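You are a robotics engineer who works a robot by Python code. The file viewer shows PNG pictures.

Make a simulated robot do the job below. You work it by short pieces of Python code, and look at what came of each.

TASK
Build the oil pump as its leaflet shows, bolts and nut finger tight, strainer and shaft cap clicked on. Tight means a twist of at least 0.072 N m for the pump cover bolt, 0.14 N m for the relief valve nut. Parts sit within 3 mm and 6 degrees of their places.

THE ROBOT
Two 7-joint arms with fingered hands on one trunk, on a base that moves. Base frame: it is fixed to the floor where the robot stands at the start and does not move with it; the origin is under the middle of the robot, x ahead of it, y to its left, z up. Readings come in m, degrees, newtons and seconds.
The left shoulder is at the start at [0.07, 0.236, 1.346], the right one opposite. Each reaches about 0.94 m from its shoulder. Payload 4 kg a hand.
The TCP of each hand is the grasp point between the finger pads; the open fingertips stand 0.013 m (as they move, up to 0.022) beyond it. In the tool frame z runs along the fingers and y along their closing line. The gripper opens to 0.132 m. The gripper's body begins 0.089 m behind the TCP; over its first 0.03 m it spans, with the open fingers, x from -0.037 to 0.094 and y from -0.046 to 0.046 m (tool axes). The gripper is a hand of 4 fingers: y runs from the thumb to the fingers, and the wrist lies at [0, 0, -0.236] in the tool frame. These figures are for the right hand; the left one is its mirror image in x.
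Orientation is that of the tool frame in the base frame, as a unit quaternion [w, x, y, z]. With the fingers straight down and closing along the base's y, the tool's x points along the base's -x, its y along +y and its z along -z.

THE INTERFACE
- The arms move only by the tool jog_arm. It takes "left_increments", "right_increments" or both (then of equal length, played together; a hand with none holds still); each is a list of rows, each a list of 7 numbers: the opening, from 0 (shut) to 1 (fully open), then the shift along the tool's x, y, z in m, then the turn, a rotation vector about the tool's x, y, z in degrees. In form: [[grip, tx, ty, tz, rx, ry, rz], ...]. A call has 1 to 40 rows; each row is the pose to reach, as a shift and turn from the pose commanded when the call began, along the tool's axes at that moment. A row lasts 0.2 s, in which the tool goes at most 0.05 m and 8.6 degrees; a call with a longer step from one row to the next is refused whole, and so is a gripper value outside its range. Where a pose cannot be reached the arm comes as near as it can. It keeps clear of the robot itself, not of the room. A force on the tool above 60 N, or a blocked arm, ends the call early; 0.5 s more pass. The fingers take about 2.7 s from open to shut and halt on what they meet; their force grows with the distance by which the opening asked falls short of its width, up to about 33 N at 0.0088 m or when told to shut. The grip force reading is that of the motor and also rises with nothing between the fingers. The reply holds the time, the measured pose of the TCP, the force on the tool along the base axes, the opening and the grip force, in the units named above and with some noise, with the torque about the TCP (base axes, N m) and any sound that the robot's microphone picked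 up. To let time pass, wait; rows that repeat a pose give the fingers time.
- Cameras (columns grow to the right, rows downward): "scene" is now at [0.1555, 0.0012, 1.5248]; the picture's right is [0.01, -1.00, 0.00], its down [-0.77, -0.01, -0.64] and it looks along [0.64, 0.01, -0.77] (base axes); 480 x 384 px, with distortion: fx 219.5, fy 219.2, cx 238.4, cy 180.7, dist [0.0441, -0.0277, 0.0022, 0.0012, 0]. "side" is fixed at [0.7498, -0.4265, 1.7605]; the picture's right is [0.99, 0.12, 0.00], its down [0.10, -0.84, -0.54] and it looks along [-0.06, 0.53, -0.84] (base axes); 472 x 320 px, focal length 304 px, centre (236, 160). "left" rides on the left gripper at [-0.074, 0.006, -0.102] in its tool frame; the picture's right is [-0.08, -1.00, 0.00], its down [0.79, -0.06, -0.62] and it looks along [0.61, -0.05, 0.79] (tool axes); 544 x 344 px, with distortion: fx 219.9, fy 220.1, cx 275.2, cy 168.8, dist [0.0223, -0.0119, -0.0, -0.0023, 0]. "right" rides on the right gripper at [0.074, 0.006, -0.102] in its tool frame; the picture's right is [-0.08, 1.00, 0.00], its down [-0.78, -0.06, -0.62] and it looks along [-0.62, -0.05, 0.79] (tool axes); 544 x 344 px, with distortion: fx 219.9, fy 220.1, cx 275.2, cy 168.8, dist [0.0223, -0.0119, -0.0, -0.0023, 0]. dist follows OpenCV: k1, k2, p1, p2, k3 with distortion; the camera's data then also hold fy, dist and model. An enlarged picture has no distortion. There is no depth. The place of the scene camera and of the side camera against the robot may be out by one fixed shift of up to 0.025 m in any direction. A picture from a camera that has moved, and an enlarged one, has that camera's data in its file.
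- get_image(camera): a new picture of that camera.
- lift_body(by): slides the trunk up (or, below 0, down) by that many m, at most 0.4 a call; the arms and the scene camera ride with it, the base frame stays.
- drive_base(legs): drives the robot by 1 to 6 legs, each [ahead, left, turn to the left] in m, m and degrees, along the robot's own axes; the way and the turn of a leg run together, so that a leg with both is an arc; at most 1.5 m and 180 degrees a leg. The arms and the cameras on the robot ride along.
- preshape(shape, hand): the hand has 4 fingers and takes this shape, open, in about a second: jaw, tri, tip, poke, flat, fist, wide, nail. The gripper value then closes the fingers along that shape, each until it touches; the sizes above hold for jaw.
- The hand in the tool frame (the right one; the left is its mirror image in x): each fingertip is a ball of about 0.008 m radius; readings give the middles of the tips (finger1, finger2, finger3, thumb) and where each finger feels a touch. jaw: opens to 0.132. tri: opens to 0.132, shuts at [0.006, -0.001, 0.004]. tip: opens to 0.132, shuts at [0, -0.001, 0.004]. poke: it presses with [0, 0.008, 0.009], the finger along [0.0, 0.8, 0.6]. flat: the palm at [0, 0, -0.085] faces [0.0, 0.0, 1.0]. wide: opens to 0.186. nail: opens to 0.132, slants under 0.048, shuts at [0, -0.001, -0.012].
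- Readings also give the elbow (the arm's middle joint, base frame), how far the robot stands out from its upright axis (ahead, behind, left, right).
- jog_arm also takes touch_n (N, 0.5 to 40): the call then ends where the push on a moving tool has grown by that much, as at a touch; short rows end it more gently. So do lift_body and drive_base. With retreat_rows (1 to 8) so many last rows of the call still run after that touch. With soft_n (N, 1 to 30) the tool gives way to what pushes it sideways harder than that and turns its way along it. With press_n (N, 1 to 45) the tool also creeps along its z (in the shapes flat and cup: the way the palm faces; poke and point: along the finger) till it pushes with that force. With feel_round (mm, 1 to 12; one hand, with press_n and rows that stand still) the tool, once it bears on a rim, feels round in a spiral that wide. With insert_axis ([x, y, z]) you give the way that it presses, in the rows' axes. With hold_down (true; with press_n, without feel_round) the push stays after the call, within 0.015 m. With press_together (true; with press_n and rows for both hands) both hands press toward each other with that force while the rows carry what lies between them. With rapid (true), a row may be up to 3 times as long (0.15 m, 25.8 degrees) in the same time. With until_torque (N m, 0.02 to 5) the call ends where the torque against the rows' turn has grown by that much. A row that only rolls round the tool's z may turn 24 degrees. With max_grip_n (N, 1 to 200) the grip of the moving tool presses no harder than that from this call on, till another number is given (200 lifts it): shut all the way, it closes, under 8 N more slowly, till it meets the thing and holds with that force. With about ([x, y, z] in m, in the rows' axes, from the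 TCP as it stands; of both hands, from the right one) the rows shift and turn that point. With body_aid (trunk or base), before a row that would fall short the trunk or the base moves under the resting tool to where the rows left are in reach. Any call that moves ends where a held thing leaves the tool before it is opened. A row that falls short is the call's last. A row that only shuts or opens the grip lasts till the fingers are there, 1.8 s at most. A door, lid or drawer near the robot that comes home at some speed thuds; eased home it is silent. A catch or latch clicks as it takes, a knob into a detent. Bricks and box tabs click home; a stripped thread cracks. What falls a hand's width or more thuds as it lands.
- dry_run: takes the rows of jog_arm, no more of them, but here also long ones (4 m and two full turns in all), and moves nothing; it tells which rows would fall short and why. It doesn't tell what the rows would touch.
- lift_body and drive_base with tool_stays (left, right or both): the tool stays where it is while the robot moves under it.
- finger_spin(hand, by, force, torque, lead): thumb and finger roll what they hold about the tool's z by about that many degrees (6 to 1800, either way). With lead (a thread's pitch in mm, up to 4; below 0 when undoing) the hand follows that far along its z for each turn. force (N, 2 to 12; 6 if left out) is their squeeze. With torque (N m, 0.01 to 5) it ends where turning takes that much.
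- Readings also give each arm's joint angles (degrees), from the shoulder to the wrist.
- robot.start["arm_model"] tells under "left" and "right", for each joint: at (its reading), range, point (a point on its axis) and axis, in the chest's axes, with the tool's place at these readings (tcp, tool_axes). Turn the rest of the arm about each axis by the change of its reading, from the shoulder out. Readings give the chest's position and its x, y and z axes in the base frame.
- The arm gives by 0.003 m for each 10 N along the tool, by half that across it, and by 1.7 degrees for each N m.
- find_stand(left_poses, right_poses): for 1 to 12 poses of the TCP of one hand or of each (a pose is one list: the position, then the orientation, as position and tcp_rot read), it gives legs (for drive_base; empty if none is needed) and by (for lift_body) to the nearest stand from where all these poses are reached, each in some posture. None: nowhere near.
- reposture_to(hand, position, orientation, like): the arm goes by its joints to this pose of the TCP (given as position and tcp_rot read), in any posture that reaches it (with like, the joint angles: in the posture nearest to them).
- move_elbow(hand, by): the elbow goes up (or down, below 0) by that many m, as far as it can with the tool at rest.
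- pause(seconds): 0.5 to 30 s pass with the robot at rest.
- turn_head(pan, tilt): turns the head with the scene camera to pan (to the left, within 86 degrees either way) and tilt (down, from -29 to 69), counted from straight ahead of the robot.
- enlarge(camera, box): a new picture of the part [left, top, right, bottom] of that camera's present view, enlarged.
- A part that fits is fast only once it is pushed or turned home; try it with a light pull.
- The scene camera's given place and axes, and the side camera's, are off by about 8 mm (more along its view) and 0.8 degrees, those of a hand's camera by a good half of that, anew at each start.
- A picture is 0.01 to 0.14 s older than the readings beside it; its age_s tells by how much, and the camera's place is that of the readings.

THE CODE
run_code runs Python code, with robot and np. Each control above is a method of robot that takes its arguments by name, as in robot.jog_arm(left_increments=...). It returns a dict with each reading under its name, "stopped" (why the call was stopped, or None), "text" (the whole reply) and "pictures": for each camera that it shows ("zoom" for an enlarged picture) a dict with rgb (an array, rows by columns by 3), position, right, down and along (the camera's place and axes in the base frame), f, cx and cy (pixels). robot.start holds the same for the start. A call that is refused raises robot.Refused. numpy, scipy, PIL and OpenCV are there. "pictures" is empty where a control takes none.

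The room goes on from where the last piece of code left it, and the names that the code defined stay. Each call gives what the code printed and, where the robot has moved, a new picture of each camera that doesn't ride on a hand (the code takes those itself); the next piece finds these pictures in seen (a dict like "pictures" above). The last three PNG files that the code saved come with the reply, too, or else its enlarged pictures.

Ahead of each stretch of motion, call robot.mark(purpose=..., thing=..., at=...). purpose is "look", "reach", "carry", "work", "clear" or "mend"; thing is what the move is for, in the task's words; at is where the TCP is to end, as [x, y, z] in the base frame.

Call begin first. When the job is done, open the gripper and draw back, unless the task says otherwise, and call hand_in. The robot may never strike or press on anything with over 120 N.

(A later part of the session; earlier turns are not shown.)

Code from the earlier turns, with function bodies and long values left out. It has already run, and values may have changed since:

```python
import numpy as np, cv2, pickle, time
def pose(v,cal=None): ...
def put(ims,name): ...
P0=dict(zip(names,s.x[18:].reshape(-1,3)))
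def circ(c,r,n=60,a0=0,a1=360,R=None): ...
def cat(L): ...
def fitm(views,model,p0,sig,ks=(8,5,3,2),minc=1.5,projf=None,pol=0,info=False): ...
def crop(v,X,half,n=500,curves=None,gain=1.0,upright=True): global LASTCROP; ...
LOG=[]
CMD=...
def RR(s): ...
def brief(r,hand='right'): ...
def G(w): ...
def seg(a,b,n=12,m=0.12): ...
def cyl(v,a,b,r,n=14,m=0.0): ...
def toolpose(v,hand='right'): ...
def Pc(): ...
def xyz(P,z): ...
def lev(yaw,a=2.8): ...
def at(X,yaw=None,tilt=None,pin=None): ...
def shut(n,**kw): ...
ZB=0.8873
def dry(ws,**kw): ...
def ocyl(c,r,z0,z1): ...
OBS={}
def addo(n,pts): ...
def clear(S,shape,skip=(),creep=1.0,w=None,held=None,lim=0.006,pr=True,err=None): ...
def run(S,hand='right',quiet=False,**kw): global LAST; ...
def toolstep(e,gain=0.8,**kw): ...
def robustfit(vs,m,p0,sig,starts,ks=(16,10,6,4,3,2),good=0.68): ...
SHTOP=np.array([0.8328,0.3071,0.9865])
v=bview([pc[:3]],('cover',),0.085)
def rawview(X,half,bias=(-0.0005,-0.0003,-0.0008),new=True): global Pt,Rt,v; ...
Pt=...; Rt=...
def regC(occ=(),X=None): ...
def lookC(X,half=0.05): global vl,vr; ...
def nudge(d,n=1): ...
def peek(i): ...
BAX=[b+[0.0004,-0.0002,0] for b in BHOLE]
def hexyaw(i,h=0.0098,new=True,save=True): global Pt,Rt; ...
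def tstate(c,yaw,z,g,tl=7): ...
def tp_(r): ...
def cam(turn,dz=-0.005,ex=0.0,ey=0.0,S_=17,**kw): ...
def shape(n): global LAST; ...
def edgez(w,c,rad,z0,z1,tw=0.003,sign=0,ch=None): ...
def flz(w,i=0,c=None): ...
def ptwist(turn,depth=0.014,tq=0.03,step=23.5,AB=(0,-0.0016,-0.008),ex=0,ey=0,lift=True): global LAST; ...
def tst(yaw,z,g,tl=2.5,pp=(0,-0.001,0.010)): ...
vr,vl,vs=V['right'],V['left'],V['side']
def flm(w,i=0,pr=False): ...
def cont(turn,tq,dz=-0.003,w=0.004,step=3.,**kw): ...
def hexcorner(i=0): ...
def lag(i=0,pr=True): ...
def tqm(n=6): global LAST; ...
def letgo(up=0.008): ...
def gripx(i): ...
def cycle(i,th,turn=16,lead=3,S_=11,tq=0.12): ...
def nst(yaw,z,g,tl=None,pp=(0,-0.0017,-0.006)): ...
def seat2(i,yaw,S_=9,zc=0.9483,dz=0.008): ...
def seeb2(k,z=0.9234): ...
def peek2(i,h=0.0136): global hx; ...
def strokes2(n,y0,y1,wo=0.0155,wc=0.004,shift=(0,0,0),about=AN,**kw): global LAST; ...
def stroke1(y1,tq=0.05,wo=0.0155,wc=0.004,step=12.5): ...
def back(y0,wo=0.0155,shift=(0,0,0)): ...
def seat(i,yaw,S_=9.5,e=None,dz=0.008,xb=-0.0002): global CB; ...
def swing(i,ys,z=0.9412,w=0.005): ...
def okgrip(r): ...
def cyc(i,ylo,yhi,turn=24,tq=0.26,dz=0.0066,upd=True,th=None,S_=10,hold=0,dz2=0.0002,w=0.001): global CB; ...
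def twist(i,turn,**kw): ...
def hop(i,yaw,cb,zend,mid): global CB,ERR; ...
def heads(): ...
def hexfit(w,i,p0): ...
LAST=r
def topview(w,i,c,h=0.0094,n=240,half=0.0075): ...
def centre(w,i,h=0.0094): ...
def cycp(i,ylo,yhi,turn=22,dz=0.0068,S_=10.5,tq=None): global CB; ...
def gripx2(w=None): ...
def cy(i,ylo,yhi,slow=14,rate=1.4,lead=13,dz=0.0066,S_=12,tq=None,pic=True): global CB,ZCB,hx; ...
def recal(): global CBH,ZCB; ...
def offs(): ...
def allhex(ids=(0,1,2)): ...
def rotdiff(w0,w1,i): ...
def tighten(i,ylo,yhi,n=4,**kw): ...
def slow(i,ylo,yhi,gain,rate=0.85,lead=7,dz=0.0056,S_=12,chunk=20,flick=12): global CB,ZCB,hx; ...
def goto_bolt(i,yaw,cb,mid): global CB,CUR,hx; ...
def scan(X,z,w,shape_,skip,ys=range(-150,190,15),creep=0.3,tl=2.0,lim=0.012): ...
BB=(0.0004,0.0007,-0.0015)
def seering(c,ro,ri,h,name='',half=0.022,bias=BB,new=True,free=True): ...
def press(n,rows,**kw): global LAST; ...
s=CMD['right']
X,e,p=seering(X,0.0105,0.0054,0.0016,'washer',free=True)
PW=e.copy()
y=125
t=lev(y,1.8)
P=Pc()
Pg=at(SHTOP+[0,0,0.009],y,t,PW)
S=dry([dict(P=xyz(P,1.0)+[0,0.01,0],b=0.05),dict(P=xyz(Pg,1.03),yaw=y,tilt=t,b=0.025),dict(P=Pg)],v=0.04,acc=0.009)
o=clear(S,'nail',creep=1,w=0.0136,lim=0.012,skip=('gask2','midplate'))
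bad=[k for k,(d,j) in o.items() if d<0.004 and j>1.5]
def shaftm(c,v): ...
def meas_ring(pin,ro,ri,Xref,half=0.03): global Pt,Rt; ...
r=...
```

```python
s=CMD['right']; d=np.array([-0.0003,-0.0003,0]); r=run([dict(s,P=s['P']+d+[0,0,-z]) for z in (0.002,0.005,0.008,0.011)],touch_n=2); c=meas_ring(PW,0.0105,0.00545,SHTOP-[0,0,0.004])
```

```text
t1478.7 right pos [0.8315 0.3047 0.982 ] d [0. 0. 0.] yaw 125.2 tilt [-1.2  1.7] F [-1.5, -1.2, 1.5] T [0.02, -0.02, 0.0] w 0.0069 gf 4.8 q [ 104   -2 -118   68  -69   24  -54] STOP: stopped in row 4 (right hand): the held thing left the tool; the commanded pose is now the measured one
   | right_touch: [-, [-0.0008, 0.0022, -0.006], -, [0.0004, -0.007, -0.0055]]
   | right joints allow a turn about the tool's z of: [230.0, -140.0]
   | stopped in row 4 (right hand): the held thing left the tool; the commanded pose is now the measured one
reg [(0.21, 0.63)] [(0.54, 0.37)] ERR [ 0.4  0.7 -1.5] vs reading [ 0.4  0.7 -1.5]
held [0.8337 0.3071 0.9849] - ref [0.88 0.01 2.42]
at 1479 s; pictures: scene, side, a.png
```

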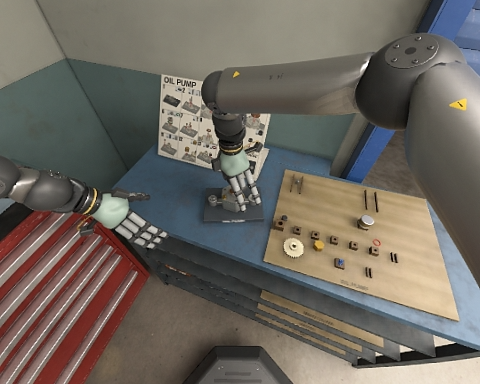

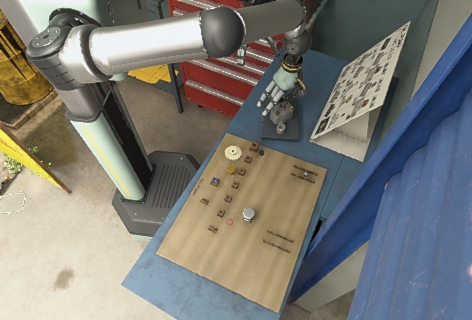

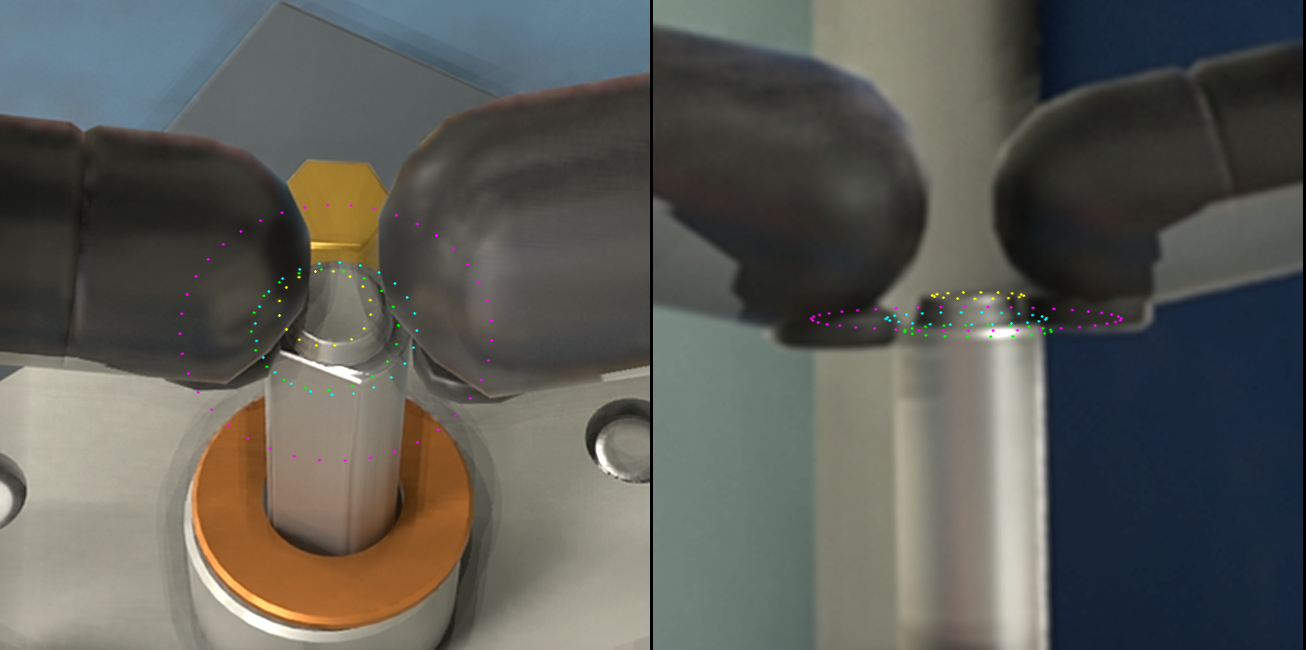

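```python
robot.mark(purpose='clear',thing='copper washer',at=[0.832,0.306,1.0])
s=dict(CMD['right'],g=G(0.02)); r=run([s,dict(s,P=s['P']+[0,0,0.005],g=G(0.026)),dict(s,P=s['P']+[0,0,0.014],g=G(0.03))],quiet=True)
lookC(SHTOP*[1,1,0]+[0,0,0.968],0.055); regC()
def shtop(p,v):
    c=np.array([p[0],p[1],p[2]]); n=np.array([np.cos(np.radians(p[3])),np.sin(np.radians(p[3])),0]); t=np.array([-n[1],n[0],0]); sh=c-[0,0,0.0024]
    a,b=sh+n*0.0038+t*0.0031,sh+n*0.0038-t*0.0031; dn=np.array([0,0,-0.018]); P,_=pose(v)
    L=[cyl(v,sh+dn,sh-[0,0,.001],0.005,10)]
    if v['cam']=='right':
        L+=[circ(c,0.0031,24),circ(sh,0.0048,24,p[3]+45,p[3]+315)]
        if (P-c)@n>0: L+=[seg(a,b,12,.05),seg(a+dn,a,10,.05),seg(b+dn,b,10,.05)]
    else: L+=[circ(c,0.0028,16)]
    return cat(L)
ps=robustfit([vr,vl],shtop,np.r_[SHTOP,-80],(.002,.002,.001,10),[(0,0,0,0),(0,0,0,10),(0,0,0,-10),(1,0,0,0),(0,1,0,0),(-1,0,0,0),(0,-1,0,0)],good=0.8)
put([crop(w,SHTOP-[0,0,.011],0.022,650,[shtop(ps,w)],gain=g) for w,g in ((vr,1.15),(vl,1.5))],'a.png')
scan(P0['gear'],0.8965-0.002,0.028,'nail',('gear',),creep=1)
```

```text
reg [(0.25, 0.66)] [(0.55, 0.31)] ERR [ 1.   0.1 -2. ] vs reading [ 0.7  1.4 -0.8]
found [  0.832    0.308    0.9865 -83.159 ] [(0.49, 0.47), (0.81, 0.42)]
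-150:nut/idle -10 | -135:blk_d2/idle -8 | -120:blk_d2/idle -3 | -105:cap/idle -3 | -90:blk_shaft/idle -9 | -75:blk_shaft/idle -9 | -60:blk_shaft/idle -9 | -45:blk_shaft/idle -9 | -30:blk_shaft/idle -4 | -15:nut/thumb 3 | 0:nut/thumb -2 | 15:nut/thumb -0 | 30:nut/thumb 9 | 45:blk_d1/thumb 5 | 60:blk_d1/thumb 2 | 75:blk_d1/thumb 1 | 90:blk_d1/thumb 3 | 105:blk_shaft/thumb 1 | 120:blk_shaft/thumb 1 | 135:blk_shaft/thumb 10 | 150:nut/idle -4 | 165:nut/idle -10 | 180:blk_d2/idle -8
at 1480 s; pictures: scene, side, a.png
```

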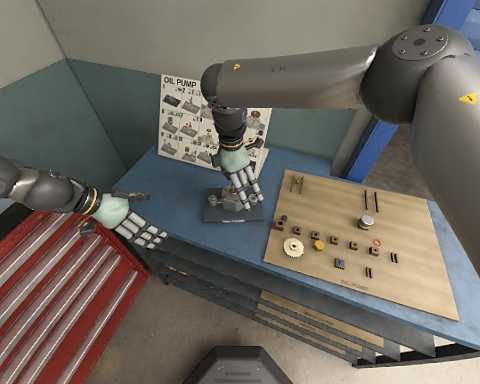

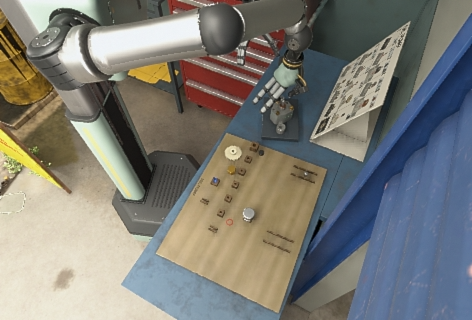

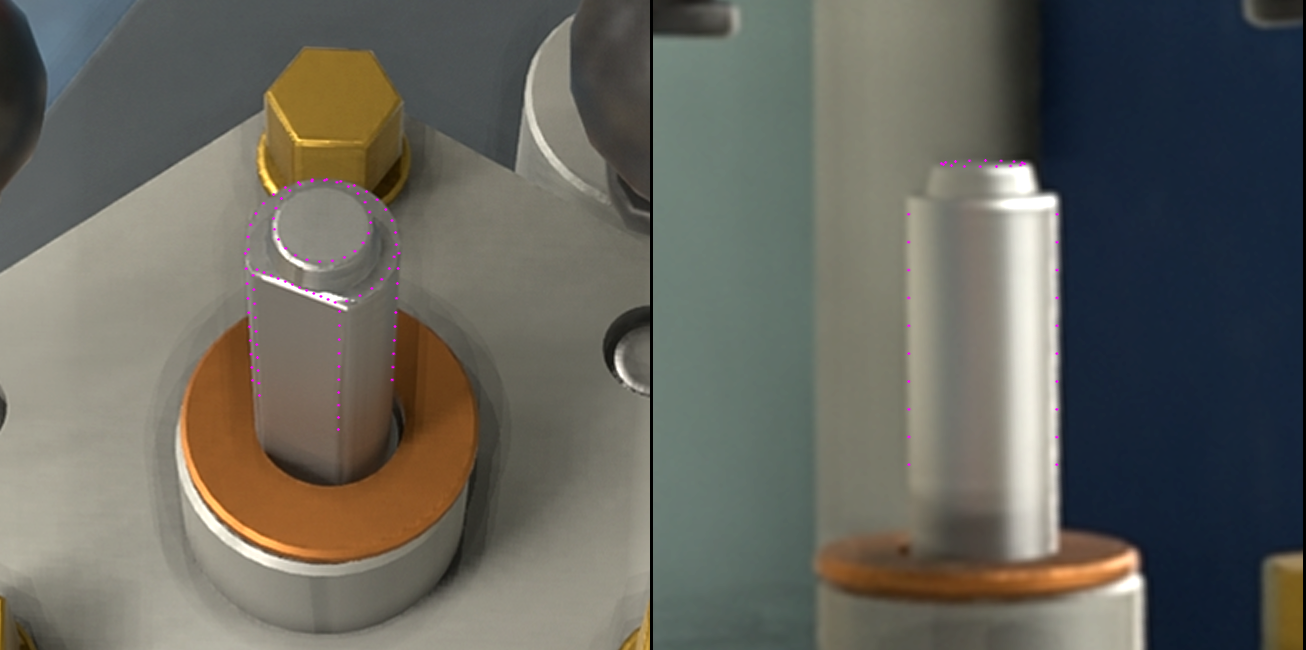

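```python
SHTOP=np.array([0.8322,0.3078,0.9865]); SFLAT=-82.
ERR=np.array([0.0,0.001,-0.002]); y=135; t=lev(y,1.8); P=Pc(); PG=np.array([0,-0.0015,-0.005]); GT=xyz(P0['gear'],0.9042); Pw=at(GT,y,t,PG)
S=dry([dict(P=xyz(P,1.012),b=0.015,g=G(0.028)),dict(P=xyz(Pw,0.99)+[0.01,0.012,0],yaw=y,tilt=t,b=0.06),dict(P=Pw+[0,0,0.018])],v=0.044,acc=0.012)
o=clear(S,'nail',creep=0.5,lim=0.012,skip=('gear','gask2','midplate')); bad=[k for k,(d,j) in o.items() if d<0.005 and j>1.5]
def dhole(c,yaw,R=np.eye(3),r=0.0054,f=0.0041):
    a=np.degrees(np.arccos(f/r)); n=R@np.array([np.cos(np.radians(yaw)),np.sin(np.radians(yaw)),0]); t=np.cross(R[:,2],n); h=np.sqrt(r*r-f*f)
    return cat([circ(c,r,30,yaw+a+4,yaw+360-a,R=R),seg(c+n*f+t*h,c+n*f-t*h,14,.06)])
def gearm(p,v):
    c=np.array(p[:3]); return cat([dhole(c,p[3]),circ(c,0.0107,48)])
def seegear(c,yaw,half=0.022,bias=BB):
    rawview([c],half,bias=bias)
    p=robustfit([v],gearm,np.r_[c,yaw],(.003,.003,0.0008,12),[(0,0,0,0),(2,0,0,0),(-2,0,0,0),(0,2,0,0),(0,-2,0,0),(0,0,0,12),(0,0,0,-12)],ks=(24,14,8,5,3,2),good=0.8)
    e=(p[:3]-Pt)@Rt; print('hub top in tool',np.round(e*1000,2)); put([crop(v,p[:3],half,560,gain=1.0),crop(v,p[:3],half,560,[gearm(p,v)],gain=1.0)],'a.png'); return p,e
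if not bad:
    robot.mark(purpose='reach',thing='gear',at=[float(x) for x in Pw]); r=run(S); pg,e=seegear(GT,-14)
```

```text
11 every row is in reach
clearance: all over 12 mm | rows 11
t1483.6 right pos [0.6809 0.1292 0.9183] d [ 1.  -0.5 -0.9] yaw 134.8 tilt [-1.4  1.2] F [0.5, 0.0, 0.4] T [-0.01, 0.0, -0.02] w 0.0283 gf 0.1 q [ 102   32 -122  117  -64   -1  -53]  
   | right joints allow a turn about the tool's z of: [230.0, -120.0]
found [  0.6824   0.1313   0.9057 -14.0232] [(0.5, 0.25)]
hub top in tool [-0.25 -2.07 11.  ]
at 1484 s; pictures: scene, side, a.png
```

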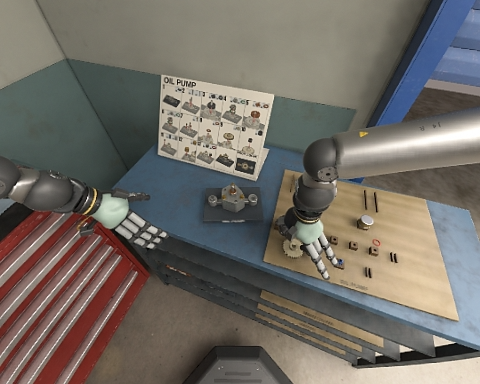

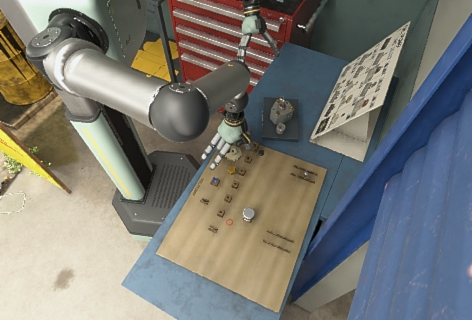

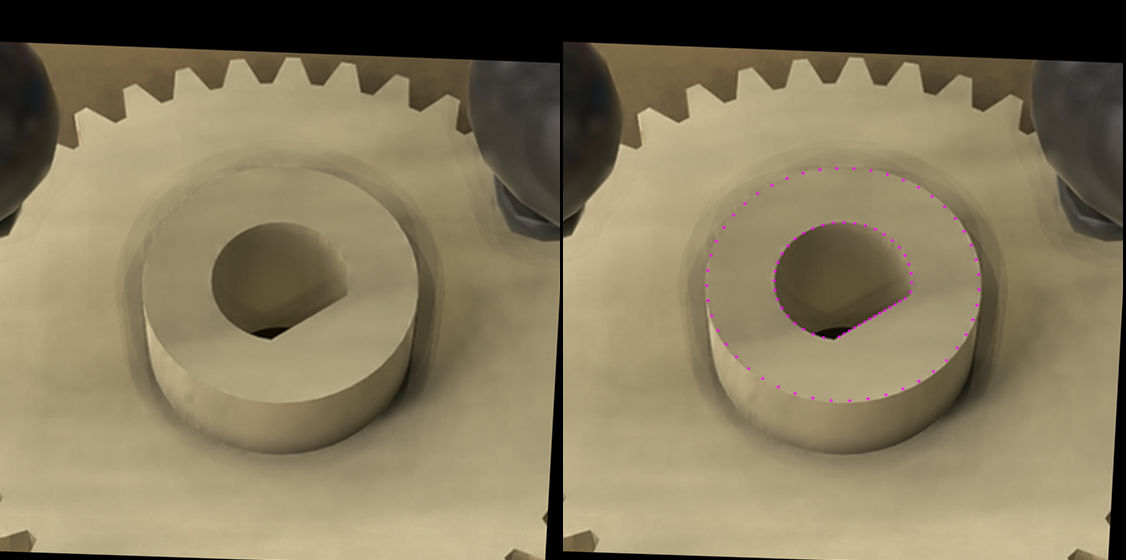

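```python
def atz(X,z):
    C=pose(v)[0]; return C+(X-C)*(z-C[2])/(X[2]-C[2])
X=atz(pg[:3],0.9044); e=(X-Pt)@Rt; r=toolstep(e-PG,gain=0.9); pg,e=seegear(X,-14); X=atz(pg[:3],0.9044); print((X-Pt)@Rt*1000)
```

```text
found [  0.6823   0.1319   0.9065 -13.6906] [(0.61, 0.39)]
hub top in tool [ 1.21 -1.61 -6.86]
[-0.263  -1.7431 -4.7579]
at 1485 s; pictures: scene, side, a.png
```

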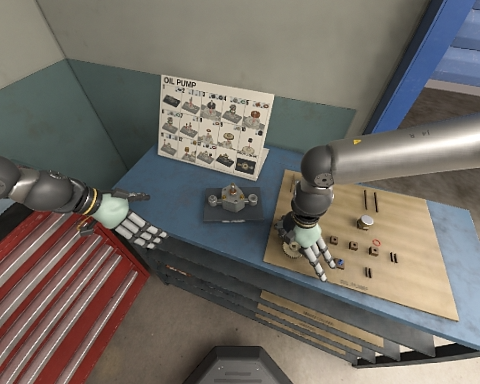

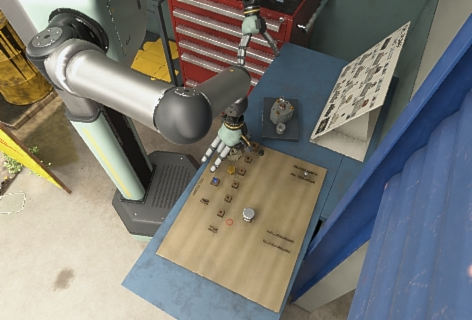

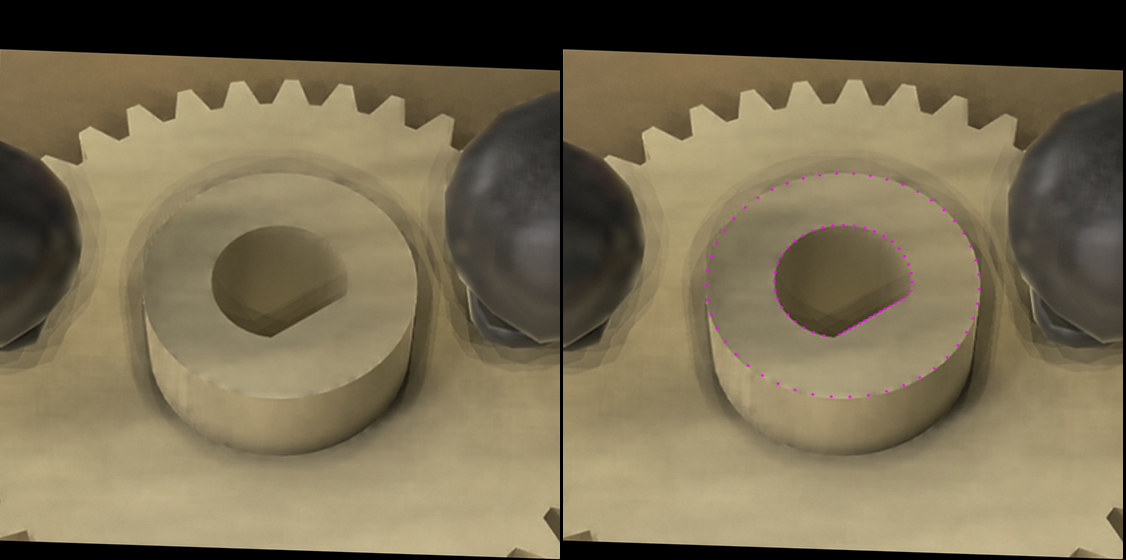

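```python
r=shut(5.5); s=CMD['right']; r=run([dict(s,P=s['P']+[0,0,z]) for z in (0.003,0.010,0.020)]); tp_(r)
def gearm(p,v):
    c=np.array(p[:3]); return cat([dhole(c,p[3],r=0.0055,f=0.0042),circ(c,0.011,48)])
X=np.array(r['right_position'])+BB+RR(CMD['right'])@np.array([0,-0.0017,-0.0048]); pg,e=seegear(X,-14,half=0.032)
```

```text
t1486.3 right pos [0.6799 0.1307 0.9015] d [ 0.7  0.3 -0.4] yaw 135.0 tilt [-1.3  1.1] F [-0.5, -0.8, 1.1] T [0.02, -0.01, 0.0] w 0.0144 gf 4.8 q [ 100   32 -122  116  -63   -2  -54]  
   | left_mean force: [-0.1, -0.07, 0.13]
   | right_mean force: [0.11, -0.19, 0.43]
   | right_touch: [-, [0.0007, 0.0094, -0.003], -, [-0.0006, -0.0132, -0.003]]
   | right joints allow a turn about the tool's z of: [230.0, -120.0]
[[  0.3  13.5 -10.8]
 [  0.  -18.9 -11.7]]
t1487.3 right pos [0.6802 0.1317 0.9217] d [ 1.   1.3 -0.2] yaw 135.0 tilt [-1.3  1. ] F [-0.2, 0.0, 0.0] T [0.05, 0.04, -0.01] w 0.014 gf 5.6 q [ 103   32 -122  117  -64    0  -53]  
   | right_touch: [-, [0.0006, 0.0092, -0.0035], -, [-0.0007, -0.013, -0.0031]]
   | right joints allow a turn about the tool's z of: [230.0, -120.0]
[[0.3, 13.5, -10.8], [0.0, -18.9, -11.7]]
found [  0.682    0.1345   0.9244 -12.961 ] [(0.73, 0.18)]
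hub top in tool [-0.5  -2.29 -4.26]
at 1487 s; pictures: scene, side, a.png
```

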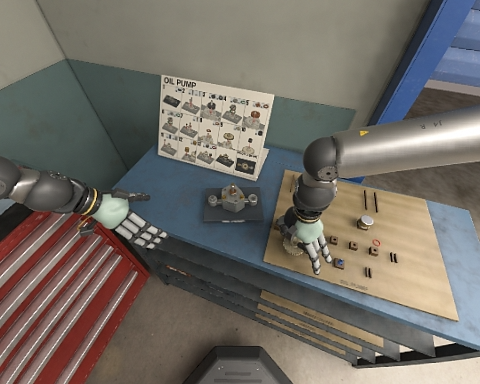

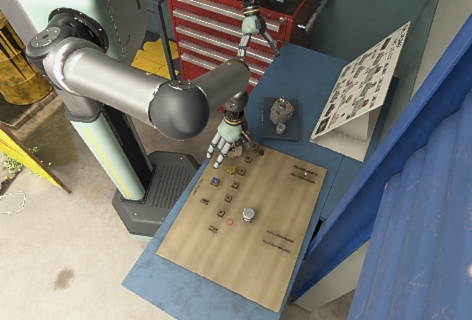

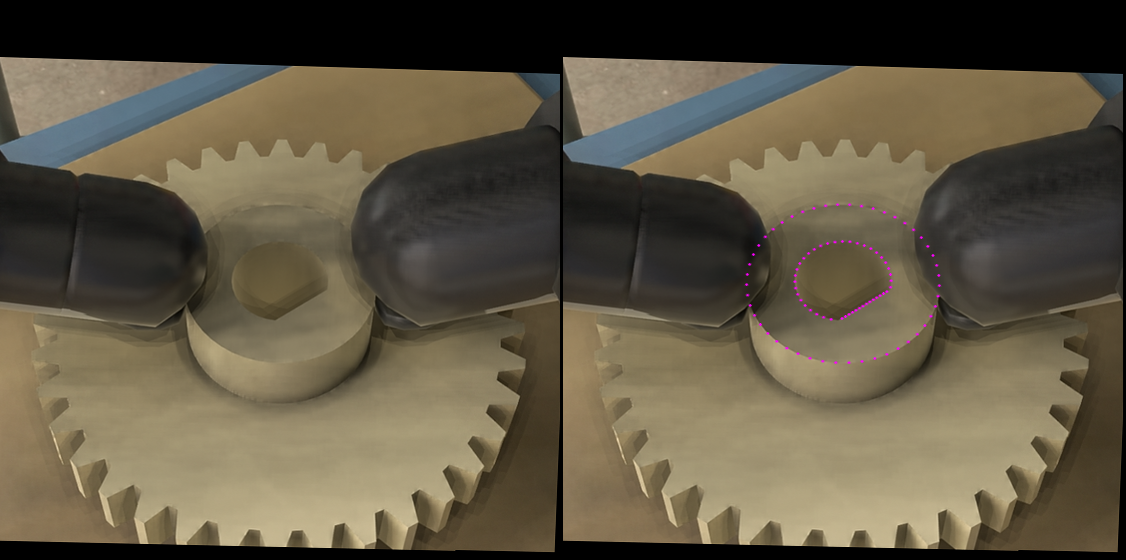

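```python
del OBS['gear']; PG=e.copy(); GH=0.0169; GY=pg[3]-CMD['right']['yaw']; y=SFLAT-GY; t=lev(y,1.8); print(y)
ERR=np.array([0.0012,0.0003,-0.0015]); P=Pc(); Pg=at(SHTOP+[0,0,GH+0.006],y,t,PG)
hp=np.vstack([circ(PG+[0,0,z],0.0265,24)[0] for z in (0.0077,GH)])
S=dry([dict(P=xyz(P,1.0)+[0.005,0.005,0],b=0.04),dict(P=xyz(Pg,1.04),yaw=y,tilt=t,b=0.02),dict(P=Pg)],v=0.036,acc=0.008)
o=clear(S,'nail',creep=1,w=0.014,held=hp,lim=0.012,skip=('gask2','midplate')); bad=[k for k,(d,j) in o.items() if d<0.004 and j>1.5]
def measG(new=True):
    global Pt,Rt,pg
    if new: lookC(SHTOP*[1,1,0]+[0,0,0.975],0.06); regC()
    Pt,Rt=toolpose(vr); c=Pt+Rt@PG
    pg=robustfit([vr],gearm,np.r_[c,CMD['right']['yaw']+GY],(.002,.002,0.0003,6),[(0,0,0,0)],ks=(10,6,4,3,2)); c=pg[:3]; print('in tool',np.round((c-Pt)@Rt*1000,2),'- shaft',np.round((c-SHTOP-[0,0,GH])*1000,2),'flat',round(pg[3],1))
    M=lambda w:[gearm(pg,w),circ(c-[0,0,GH],0.0265,60),circ(c-[0,0,0.0077],0.0265,60),circ(c-[0,0,GH],0.0055,16),cyl(w,SHTOP-[0,0,0.02],SHTOP-[0,0,.0024],0.005,8)]
    put([crop(vr,SHTOP+[0,0,0.0],0.05,600,M(vr)+[circ(BAX[i]+[0,0,.001],.0064,20) for i in range(3)],gain=1.0),crop(vl,SHTOP+[0,0,0.006],0.031,800,M(vl),gain=1.4)],'a.png'); return c
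if not bad:
    robot.mark(purpose='carry',thing='gear',at=[float(SHTOP[0]),float(SHTOP[1]),0.973]); r=run(S); c=measG()
```

```text
65.9609789066364
16 every row is in reach
clearance: all over 12 mm | rows 16
t1491.4 right pos [0.8284 0.3064 1.0049] d [-0.2 -1.6 -1.8] yaw 66.1 tilt [0.7 1.3] F [-1.6, 0.0, -0.9] T [0.02, -0.02, -0.02] w 0.014 gf 5.4 q [ 106    0 -116   71  -70   24    5]  
   | right_touch: [-, [0.0005, 0.0096, -0.0029], -, [-0.0009, -0.0132, -0.0032]]
   | right joints allow a turn about the tool's z of: [170.0, -200.0]
reg [(0.21, 0.65)] [(0.53, 0.36)] ERR [ 1.5 -0.4 -4.1] vs reading [ 1.6  1.2 -2.3]
found [  0.8324   0.307    1.0068 -80.9706] [(0.74, 0.2)]
in tool [-0.4  -2.32 -4.28] - shaft [ 0.24 -0.79  3.39] flat -81.0
at 1491 s; pictures: scene, side, a.png
```

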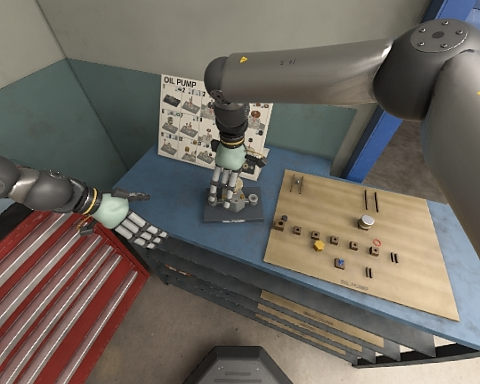

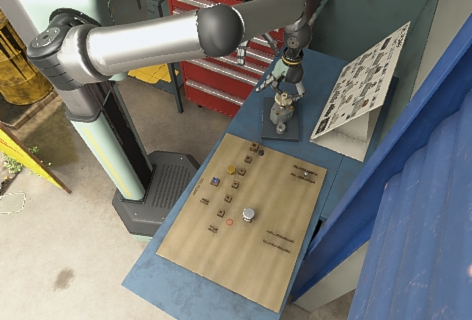

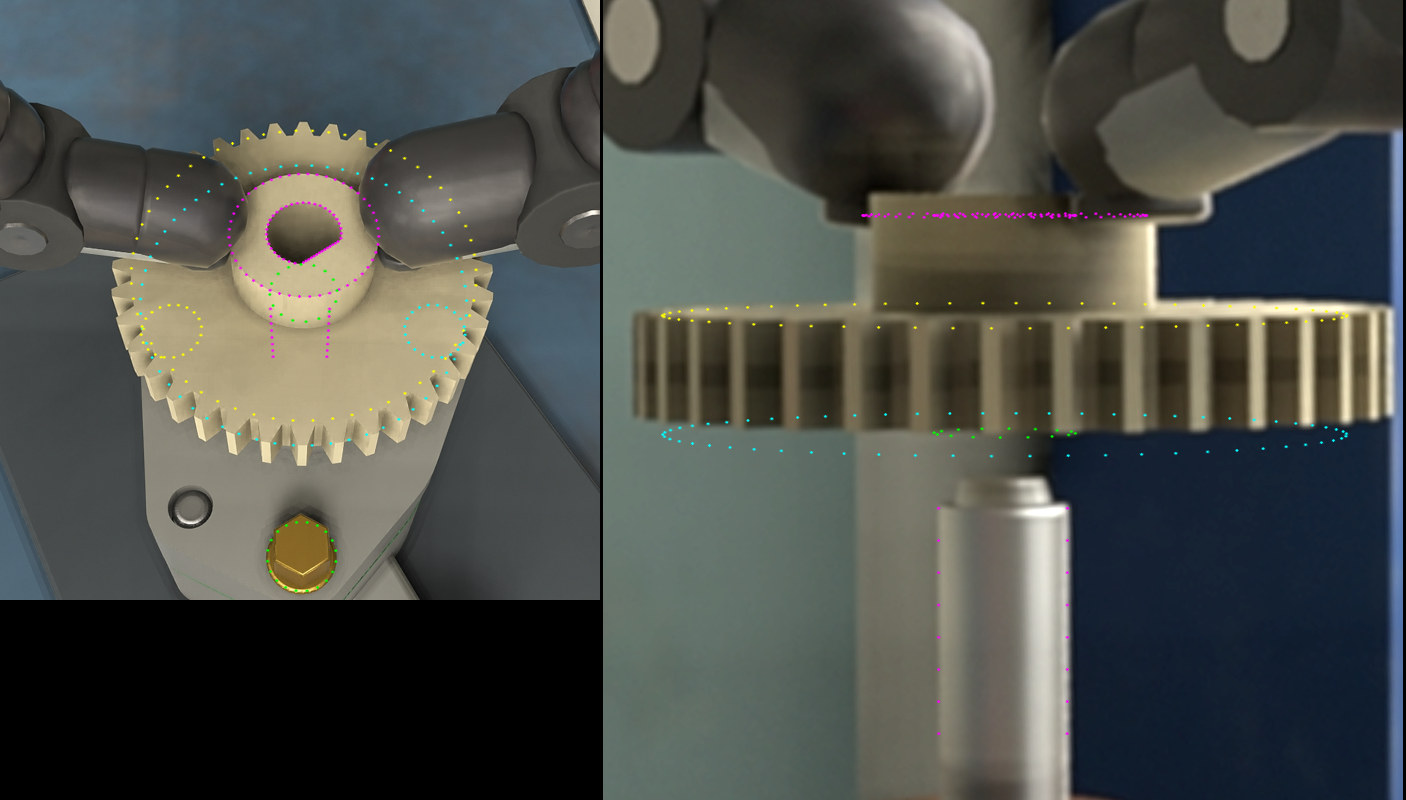

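```python
s=CMD['right']; r=run([dict(s,P=s['P']+np.array([0.0001,0.0013,-0.004])*f,yaw=s['yaw']-f) for f in (0.5,1)],quiet=True); c=measG()
```

```text
reg [(0.23, 0.63)] [(0.54, 0.35)] ERR [ 0.4  0.5 -0.7] vs reading [0.8 0.3 0. ]
found [  0.8315   0.3092   1.0061 -81.9569] [(0.78, 0.19)]
in tool [-0.44 -2.3  -4.2 ] - shaft [-0.75  1.41  2.74] flat -82.0
at 1492 s; pictures: scene, side, a.png
```

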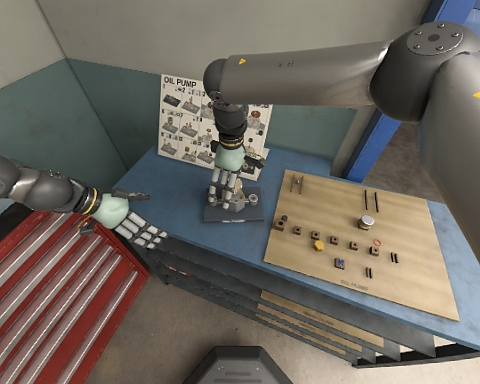

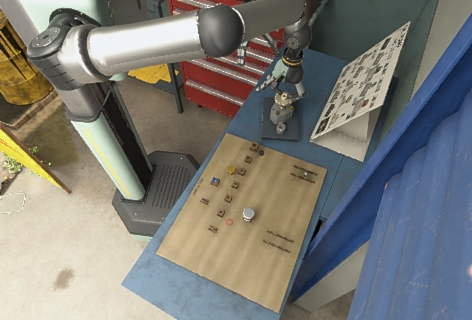

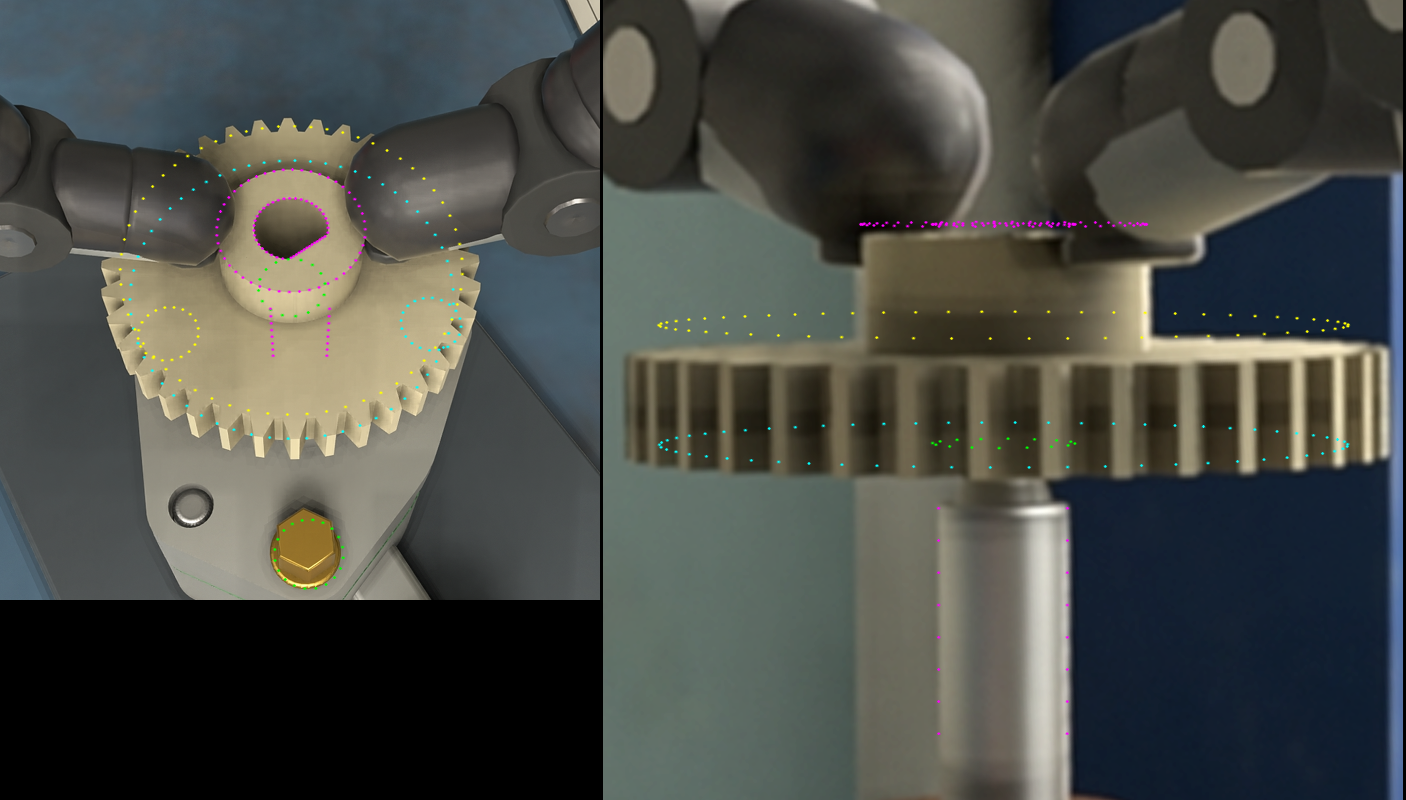

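```python
r=nudge([0.0004,-0.0009,-0.0003],1); print(r['right_position']); c=measG()
```

```text
[0.8281, 0.3056, 1.0003]
reg [(0.2, 0.55)] [(0.51, 0.26)] ERR [ 0.8  0.  -4.5] vs reading [ 1.8  2.9 -2.4]
found [  0.8322   0.3079   1.002  -81.8961] [(0.72, 0.18)]
in tool [-0.42 -2.29 -4.24] - shaft [ 0.03  0.05 -1.35] flat -81.9
at 1493 s; pictures: scene, side, a.png
```

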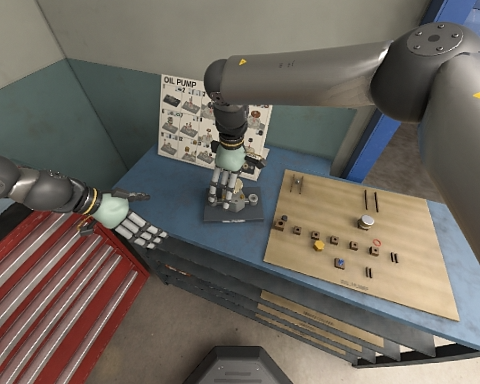

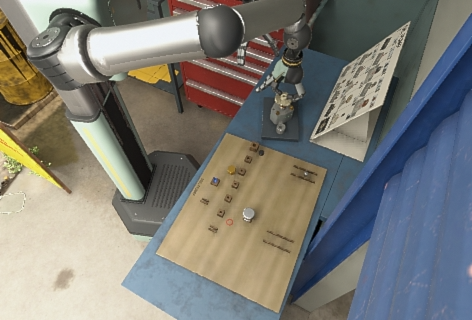

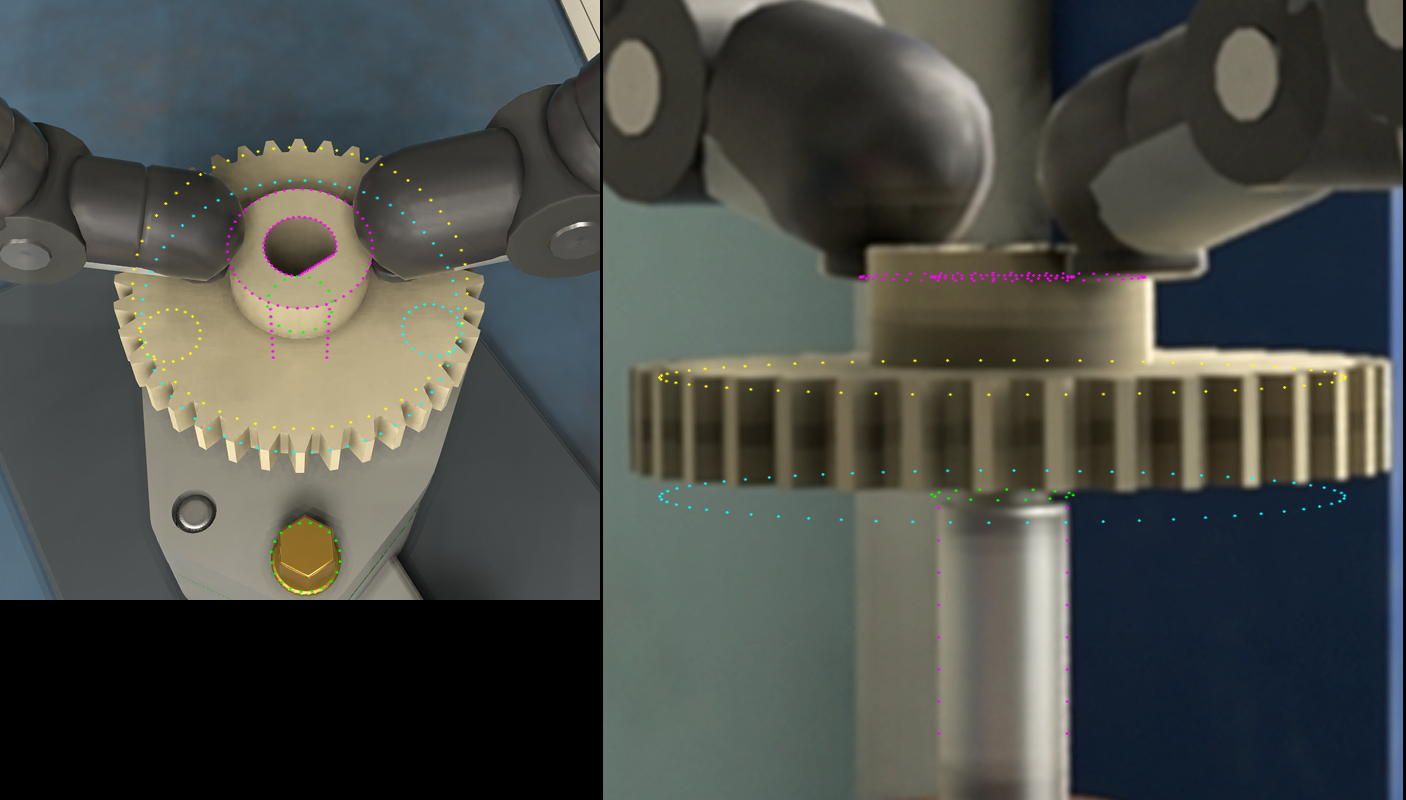

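```python
s=CMD['right']; d=np.array([0.00025,0.0003,0]); r=run([dict(s,P=s['P']+d+[0,0,-z]) for z in (0.001,0.003,0.006,0.009)],touch_n=2.0)
def side(X,half=0.04,gl=1.4):
    lookC(X,0.06); put([crop(vr,X,half*1.2,600,gain=1.0),crop(vl,X,half,700,gain=gl)],'a.png')
side(SHTOP-[0,0,0.005])
```

```text
t1494.0 right pos [0.8289 0.3096 0.9982] d [0. 0. 0.] yaw 65.1 tilt [0.7 1.4] F [0.1, -0.3, 0.4] T [0.02, 0.0, 0.0] w 0.0017 gf 0.1 q [ 105    0 -116   70  -70   24    6] STOP: stopped in row 4 (right hand): the held thing left the tool; the commanded pose is now the measured one
   | right joints allow a turn about the tool's z of: [170.0, -200.0]
   | stopped in row 4 (right hand): the held thing left the tool; the commanded pose is now the measured one
at 1494 s; pictures: scene, side, a.png
```

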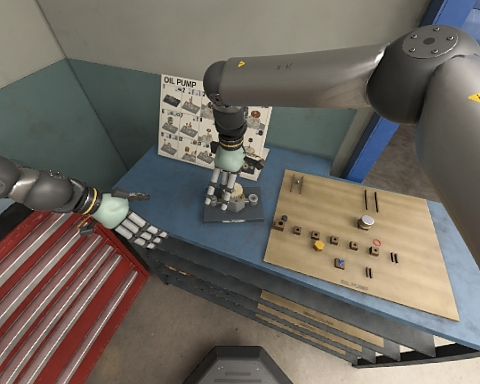

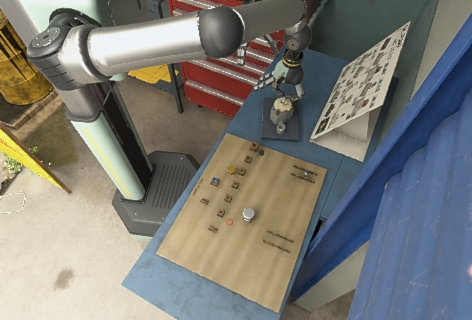

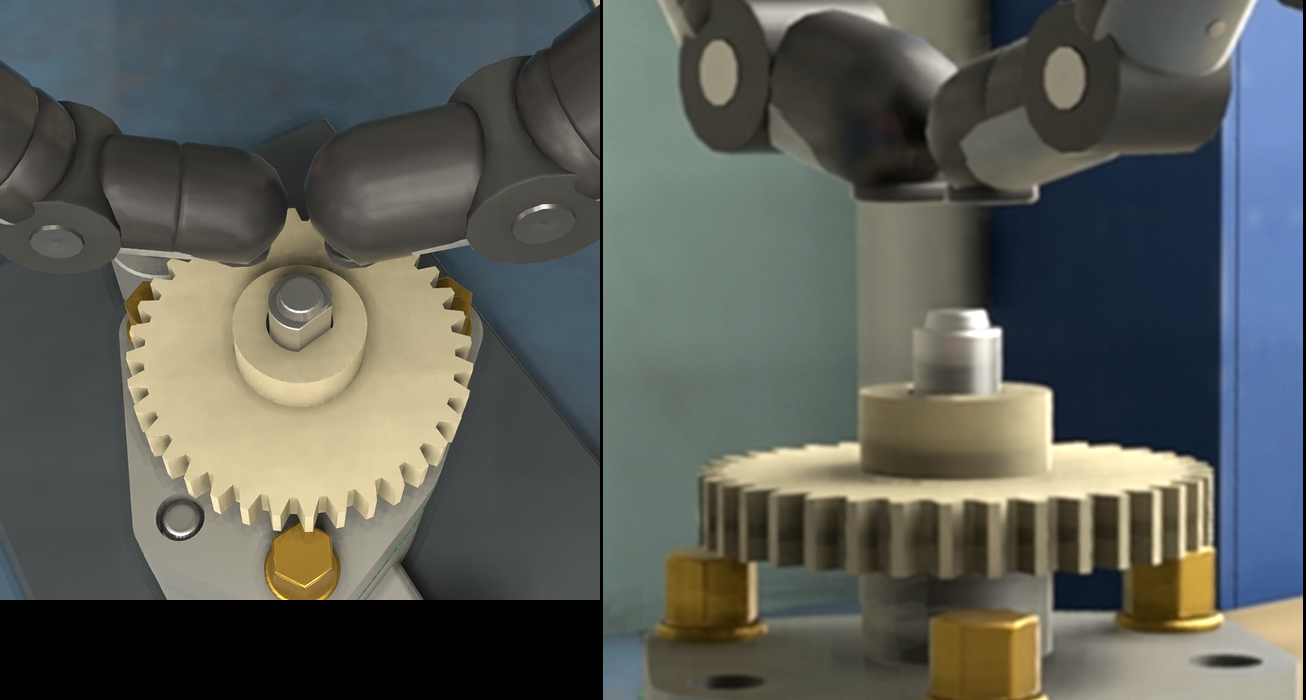

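```python
addo('gearP',np.vstack([ocyl(SHTOP,0.0295,0.9604,0.9690),ocyl(SHTOP,0.02,0.9685,0.9690),ocyl(SHTOP,0.011,0.969,0.9773)]))
scan(P0['cap'],0.899-0.005,0.022,'nail',('cap',),creep=1)
```

```text
-150:blk_shaft/thumb -11 | -135:blk_shaft/thumb -10 | -120:blk_shaft/thumb -10 | -105:blk_shaft/thumb -11 | -90:blk_shaft/thumb -7 | -75:blk_shaft/thumb -2 | -60:fixture/idle -6 | -45:boss/idle -9 | -30:fixture/idle -9 | -15:boss/idle -9 | 0:fixture/idle -8 | 15:fixture/idle -9 | 30:blk_shaft/finger -9 | 45:blk_shaft/finger -9 | 60:blk_shaft/finger -9 | 75:blk_shaft/finger -8 | 90:blk_shaft/finger -6 | 105:blk_shaft/finger -2 | 120:nut/idle -4 | 135:blk_d2/idle -8 | 150:blk_d2/idle -7 | 165:blk_d2/idle -8 | 180:blk_shaft/thumb -0
at 1494 s; pictures: none, as the robot has not moved
```

```python
scan(P0['cap'],0.8945,0.018,'nail',('cap',),ys=list(range(-85,-62,4))+list(range(102,124,3))+list(range(172,200,4)),creep=0.7,tl=2)
print(); scan(P0['cap'],0.9025,0.025,'tip',('cap',),ys=list(range(-120,-62,8))+list(range(70,124,6))+list(range(172,200,4)),creep=0.7,tl=2.8)
print(np.round(OBS['blk_shaft'].data.min(0),4),np.round(OBS['blk_shaft'].data.max(0),4))
```

```text
-85:blk_shaft/thumb -6 | -81:blk_shaft/thumb -5 | -77:blk_shaft/thumb -4 | -73:blk_shaft/thumb -3 | -69:blk_shaft/thumb -1 | -65:blk_shaft/thumb -0 | 102:blk_shaft/finger -3 | 105:blk_shaft/finger -2 | 108:blk_shaft/finger -1 | 111:blk_shaft/finger -0 | 114:nut/idle -1 | 117:nut/idle -3 | 120:nut/idle -4 | 123:blk_d2/idle -5 | 172:blk_d2/idle 2 | 176:blk_shaft/thumb 1 | 180:blk_shaft/thumb -0 | 184:blk_shaft/thumb -2 | 188:blk_shaft/thumb -4 | 192:blk_shaft/thumb -6 | 196:blk_shaft/thumb -7

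-120:blk_shaft/thumb -11 | -112:blk_shaft/thumb -11 | -104:blk_shaft/thumb -11 | -96:blk_shaft/thumb -9 | -88:blk_shaft/thumb -6 | -80:blk_shaft/thumb -4 | -72:blk_shaft/thumb -1 | -64:blk_shaft/thumb 2 | 70:blk_shaft/finger -10 | 76:blk_shaft/finger -9 | 82:blk_shaft/finger -9 | 88:blk_shaft/finger -6 | 94:blk_shaft/finger -4 | 100:blk_shaft/finger -2 | 106:blk_shaft/finger -0 | 112:blk_shaft/finger 1 | 118:blk_d2/idle 1 | 172:blk_shaft/thumb 3 | 176:blk_shaft/thumb 1 | 180:blk_shaft/thumb -1 | 184:blk_shaft/thumb -3 | 188:blk_shaft/thumb -5 | 192:blk_shaft/thumb -6 | 196:blk_shaft/thumb -8
[0.7343 0.1467 0.8873] [0.7662 0.1786 0.9085]
at 1494 s; pictures: none, as the robot has not moved
```

```python
for y in (160,164,168,172):
    for cr in (0,0.5): print(y,cr,{k:round(d*1000,1) for k,(d,_) in clear([dict(P=xyz(P0['cap'],0.8945),yaw=y,tilt=lev(y,2.5),g=G(0.018))],'nail',creep=cr,lim=0.008,pr=False,err=np.zeros(3),skip=('cap',)).items()})
ERR=np.array([0.0012,0.001,-0.002]); y=167; t=lev(y,2.3); P=Pc(); PC=np.array([0,-0.0017,-0.0047]); CT=xyz(P0['cap'],0.899); Pw=at(CT,y,t,PC)
S=dry([dict(P=xyz(P,1.015),b=0.012,g=G(0.012)),dict(P=xyz(Pw,0.99)+[0.005,0.012,0],yaw=y-5,tilt=t,g=G(0.021),b=0.05),dict(P=Pw+[0,0,0.020],yaw=y)],v=0.044,acc=0.012)
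o=clear(S,'nail',creep=0.6,lim=0.012,skip=('cap','gask2','midplate')); bad=[k for k,(d,j) in o.items() if d<0.005 and j>1.5]
def seedisc(c,r0,name='',half=0.018,bias=BB,sr=0.0006):
    rawview([c],half,bias=bias)
    m=lambda p,v: circ([p[0],p[1],c[2]],p[3],48)
    best=max((fitm([v],m,[c[0]+dx,c[1]+dy,0,r0],(.003,.003,0,sr),(24,14,8,5,3,2)) for dx,dy in ((0,0),(.002,0),(-.002,0),(0,.002),(0,-.002))),key=lambda x:x[1][0][0])
    p=best[0]; X=np.array([p[0],p[1],c[2]]); e=(X-Pt)@Rt; print(name,np.round(X,4),'r',np.round(p[3]*1000,2),best[1],'in tool',np.round(e*1000,2))
    put([crop(v,X,half,560,gain=1.3),crop(v,X,half,560,[m(p,v)],gain=1.3)],'a.png'); return X,e
if not bad:
    robot.mark(purpose='reach',thing='shaft cap',at=[float(x) for x in Pw]); r=run(S); X,e=seedisc(CT,0.008,'cap',0.024)
```

```text
160 0 {('blk_d2', 'idle'): np.float64(1.8)}
160 0.5 {('blk_d2', 'idle'): np.float64(-7.8)}
164 0 {('blk_d2', 'idle'): np.float64(1.8), ('blk_shaft', 'thumb'): np.float64(6.6)}
164 0.5 {('blk_d2', 'idle'): np.float64(-7.8), ('blk_shaft', 'thumb'): np.float64(6.6)}
168 0 {('blk_d2', 'idle'): np.float64(3.6), ('blk_shaft', 'thumb'): np.float64(4.9)}
168 0.5 {('blk_d2', 'idle'): np.float64(-3.4), ('blk_shaft', 'thumb'): np.float64(4.9)}
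172 0 {('blk_shaft', 'thumb'): np.float64(3.1)}
172 0.5 {('blk_d2', 'idle'): np.float64(3.1), ('blk_shaft', 'thumb'): np.float64(3.1)}
18 every row is in reach
clearance: blk_d2/idle 10.2 @18.0 | rows 18
t1498.1 right pos [0.7745 0.1388 0.9146] d [-0.5 -2.7 -1.8] yaw 167.1 tilt [-2.5  0.6] F [-0.2, 0.4, -0.4] T [0.0, -0.01, 0.02] w 0.0201 gf 0.1 q [ 105   22 -128   98  -59   10  -94]  
   | right joints allow a turn about the tool's z of: [270.0, -80.0]
cap [0.7784 0.1438 0.899 ] r 8.75 [(0.65, 0.26)] in tool [ 2.54 -5.56 13.86]
at 1498 s; pictures: scene, side, a.png
```

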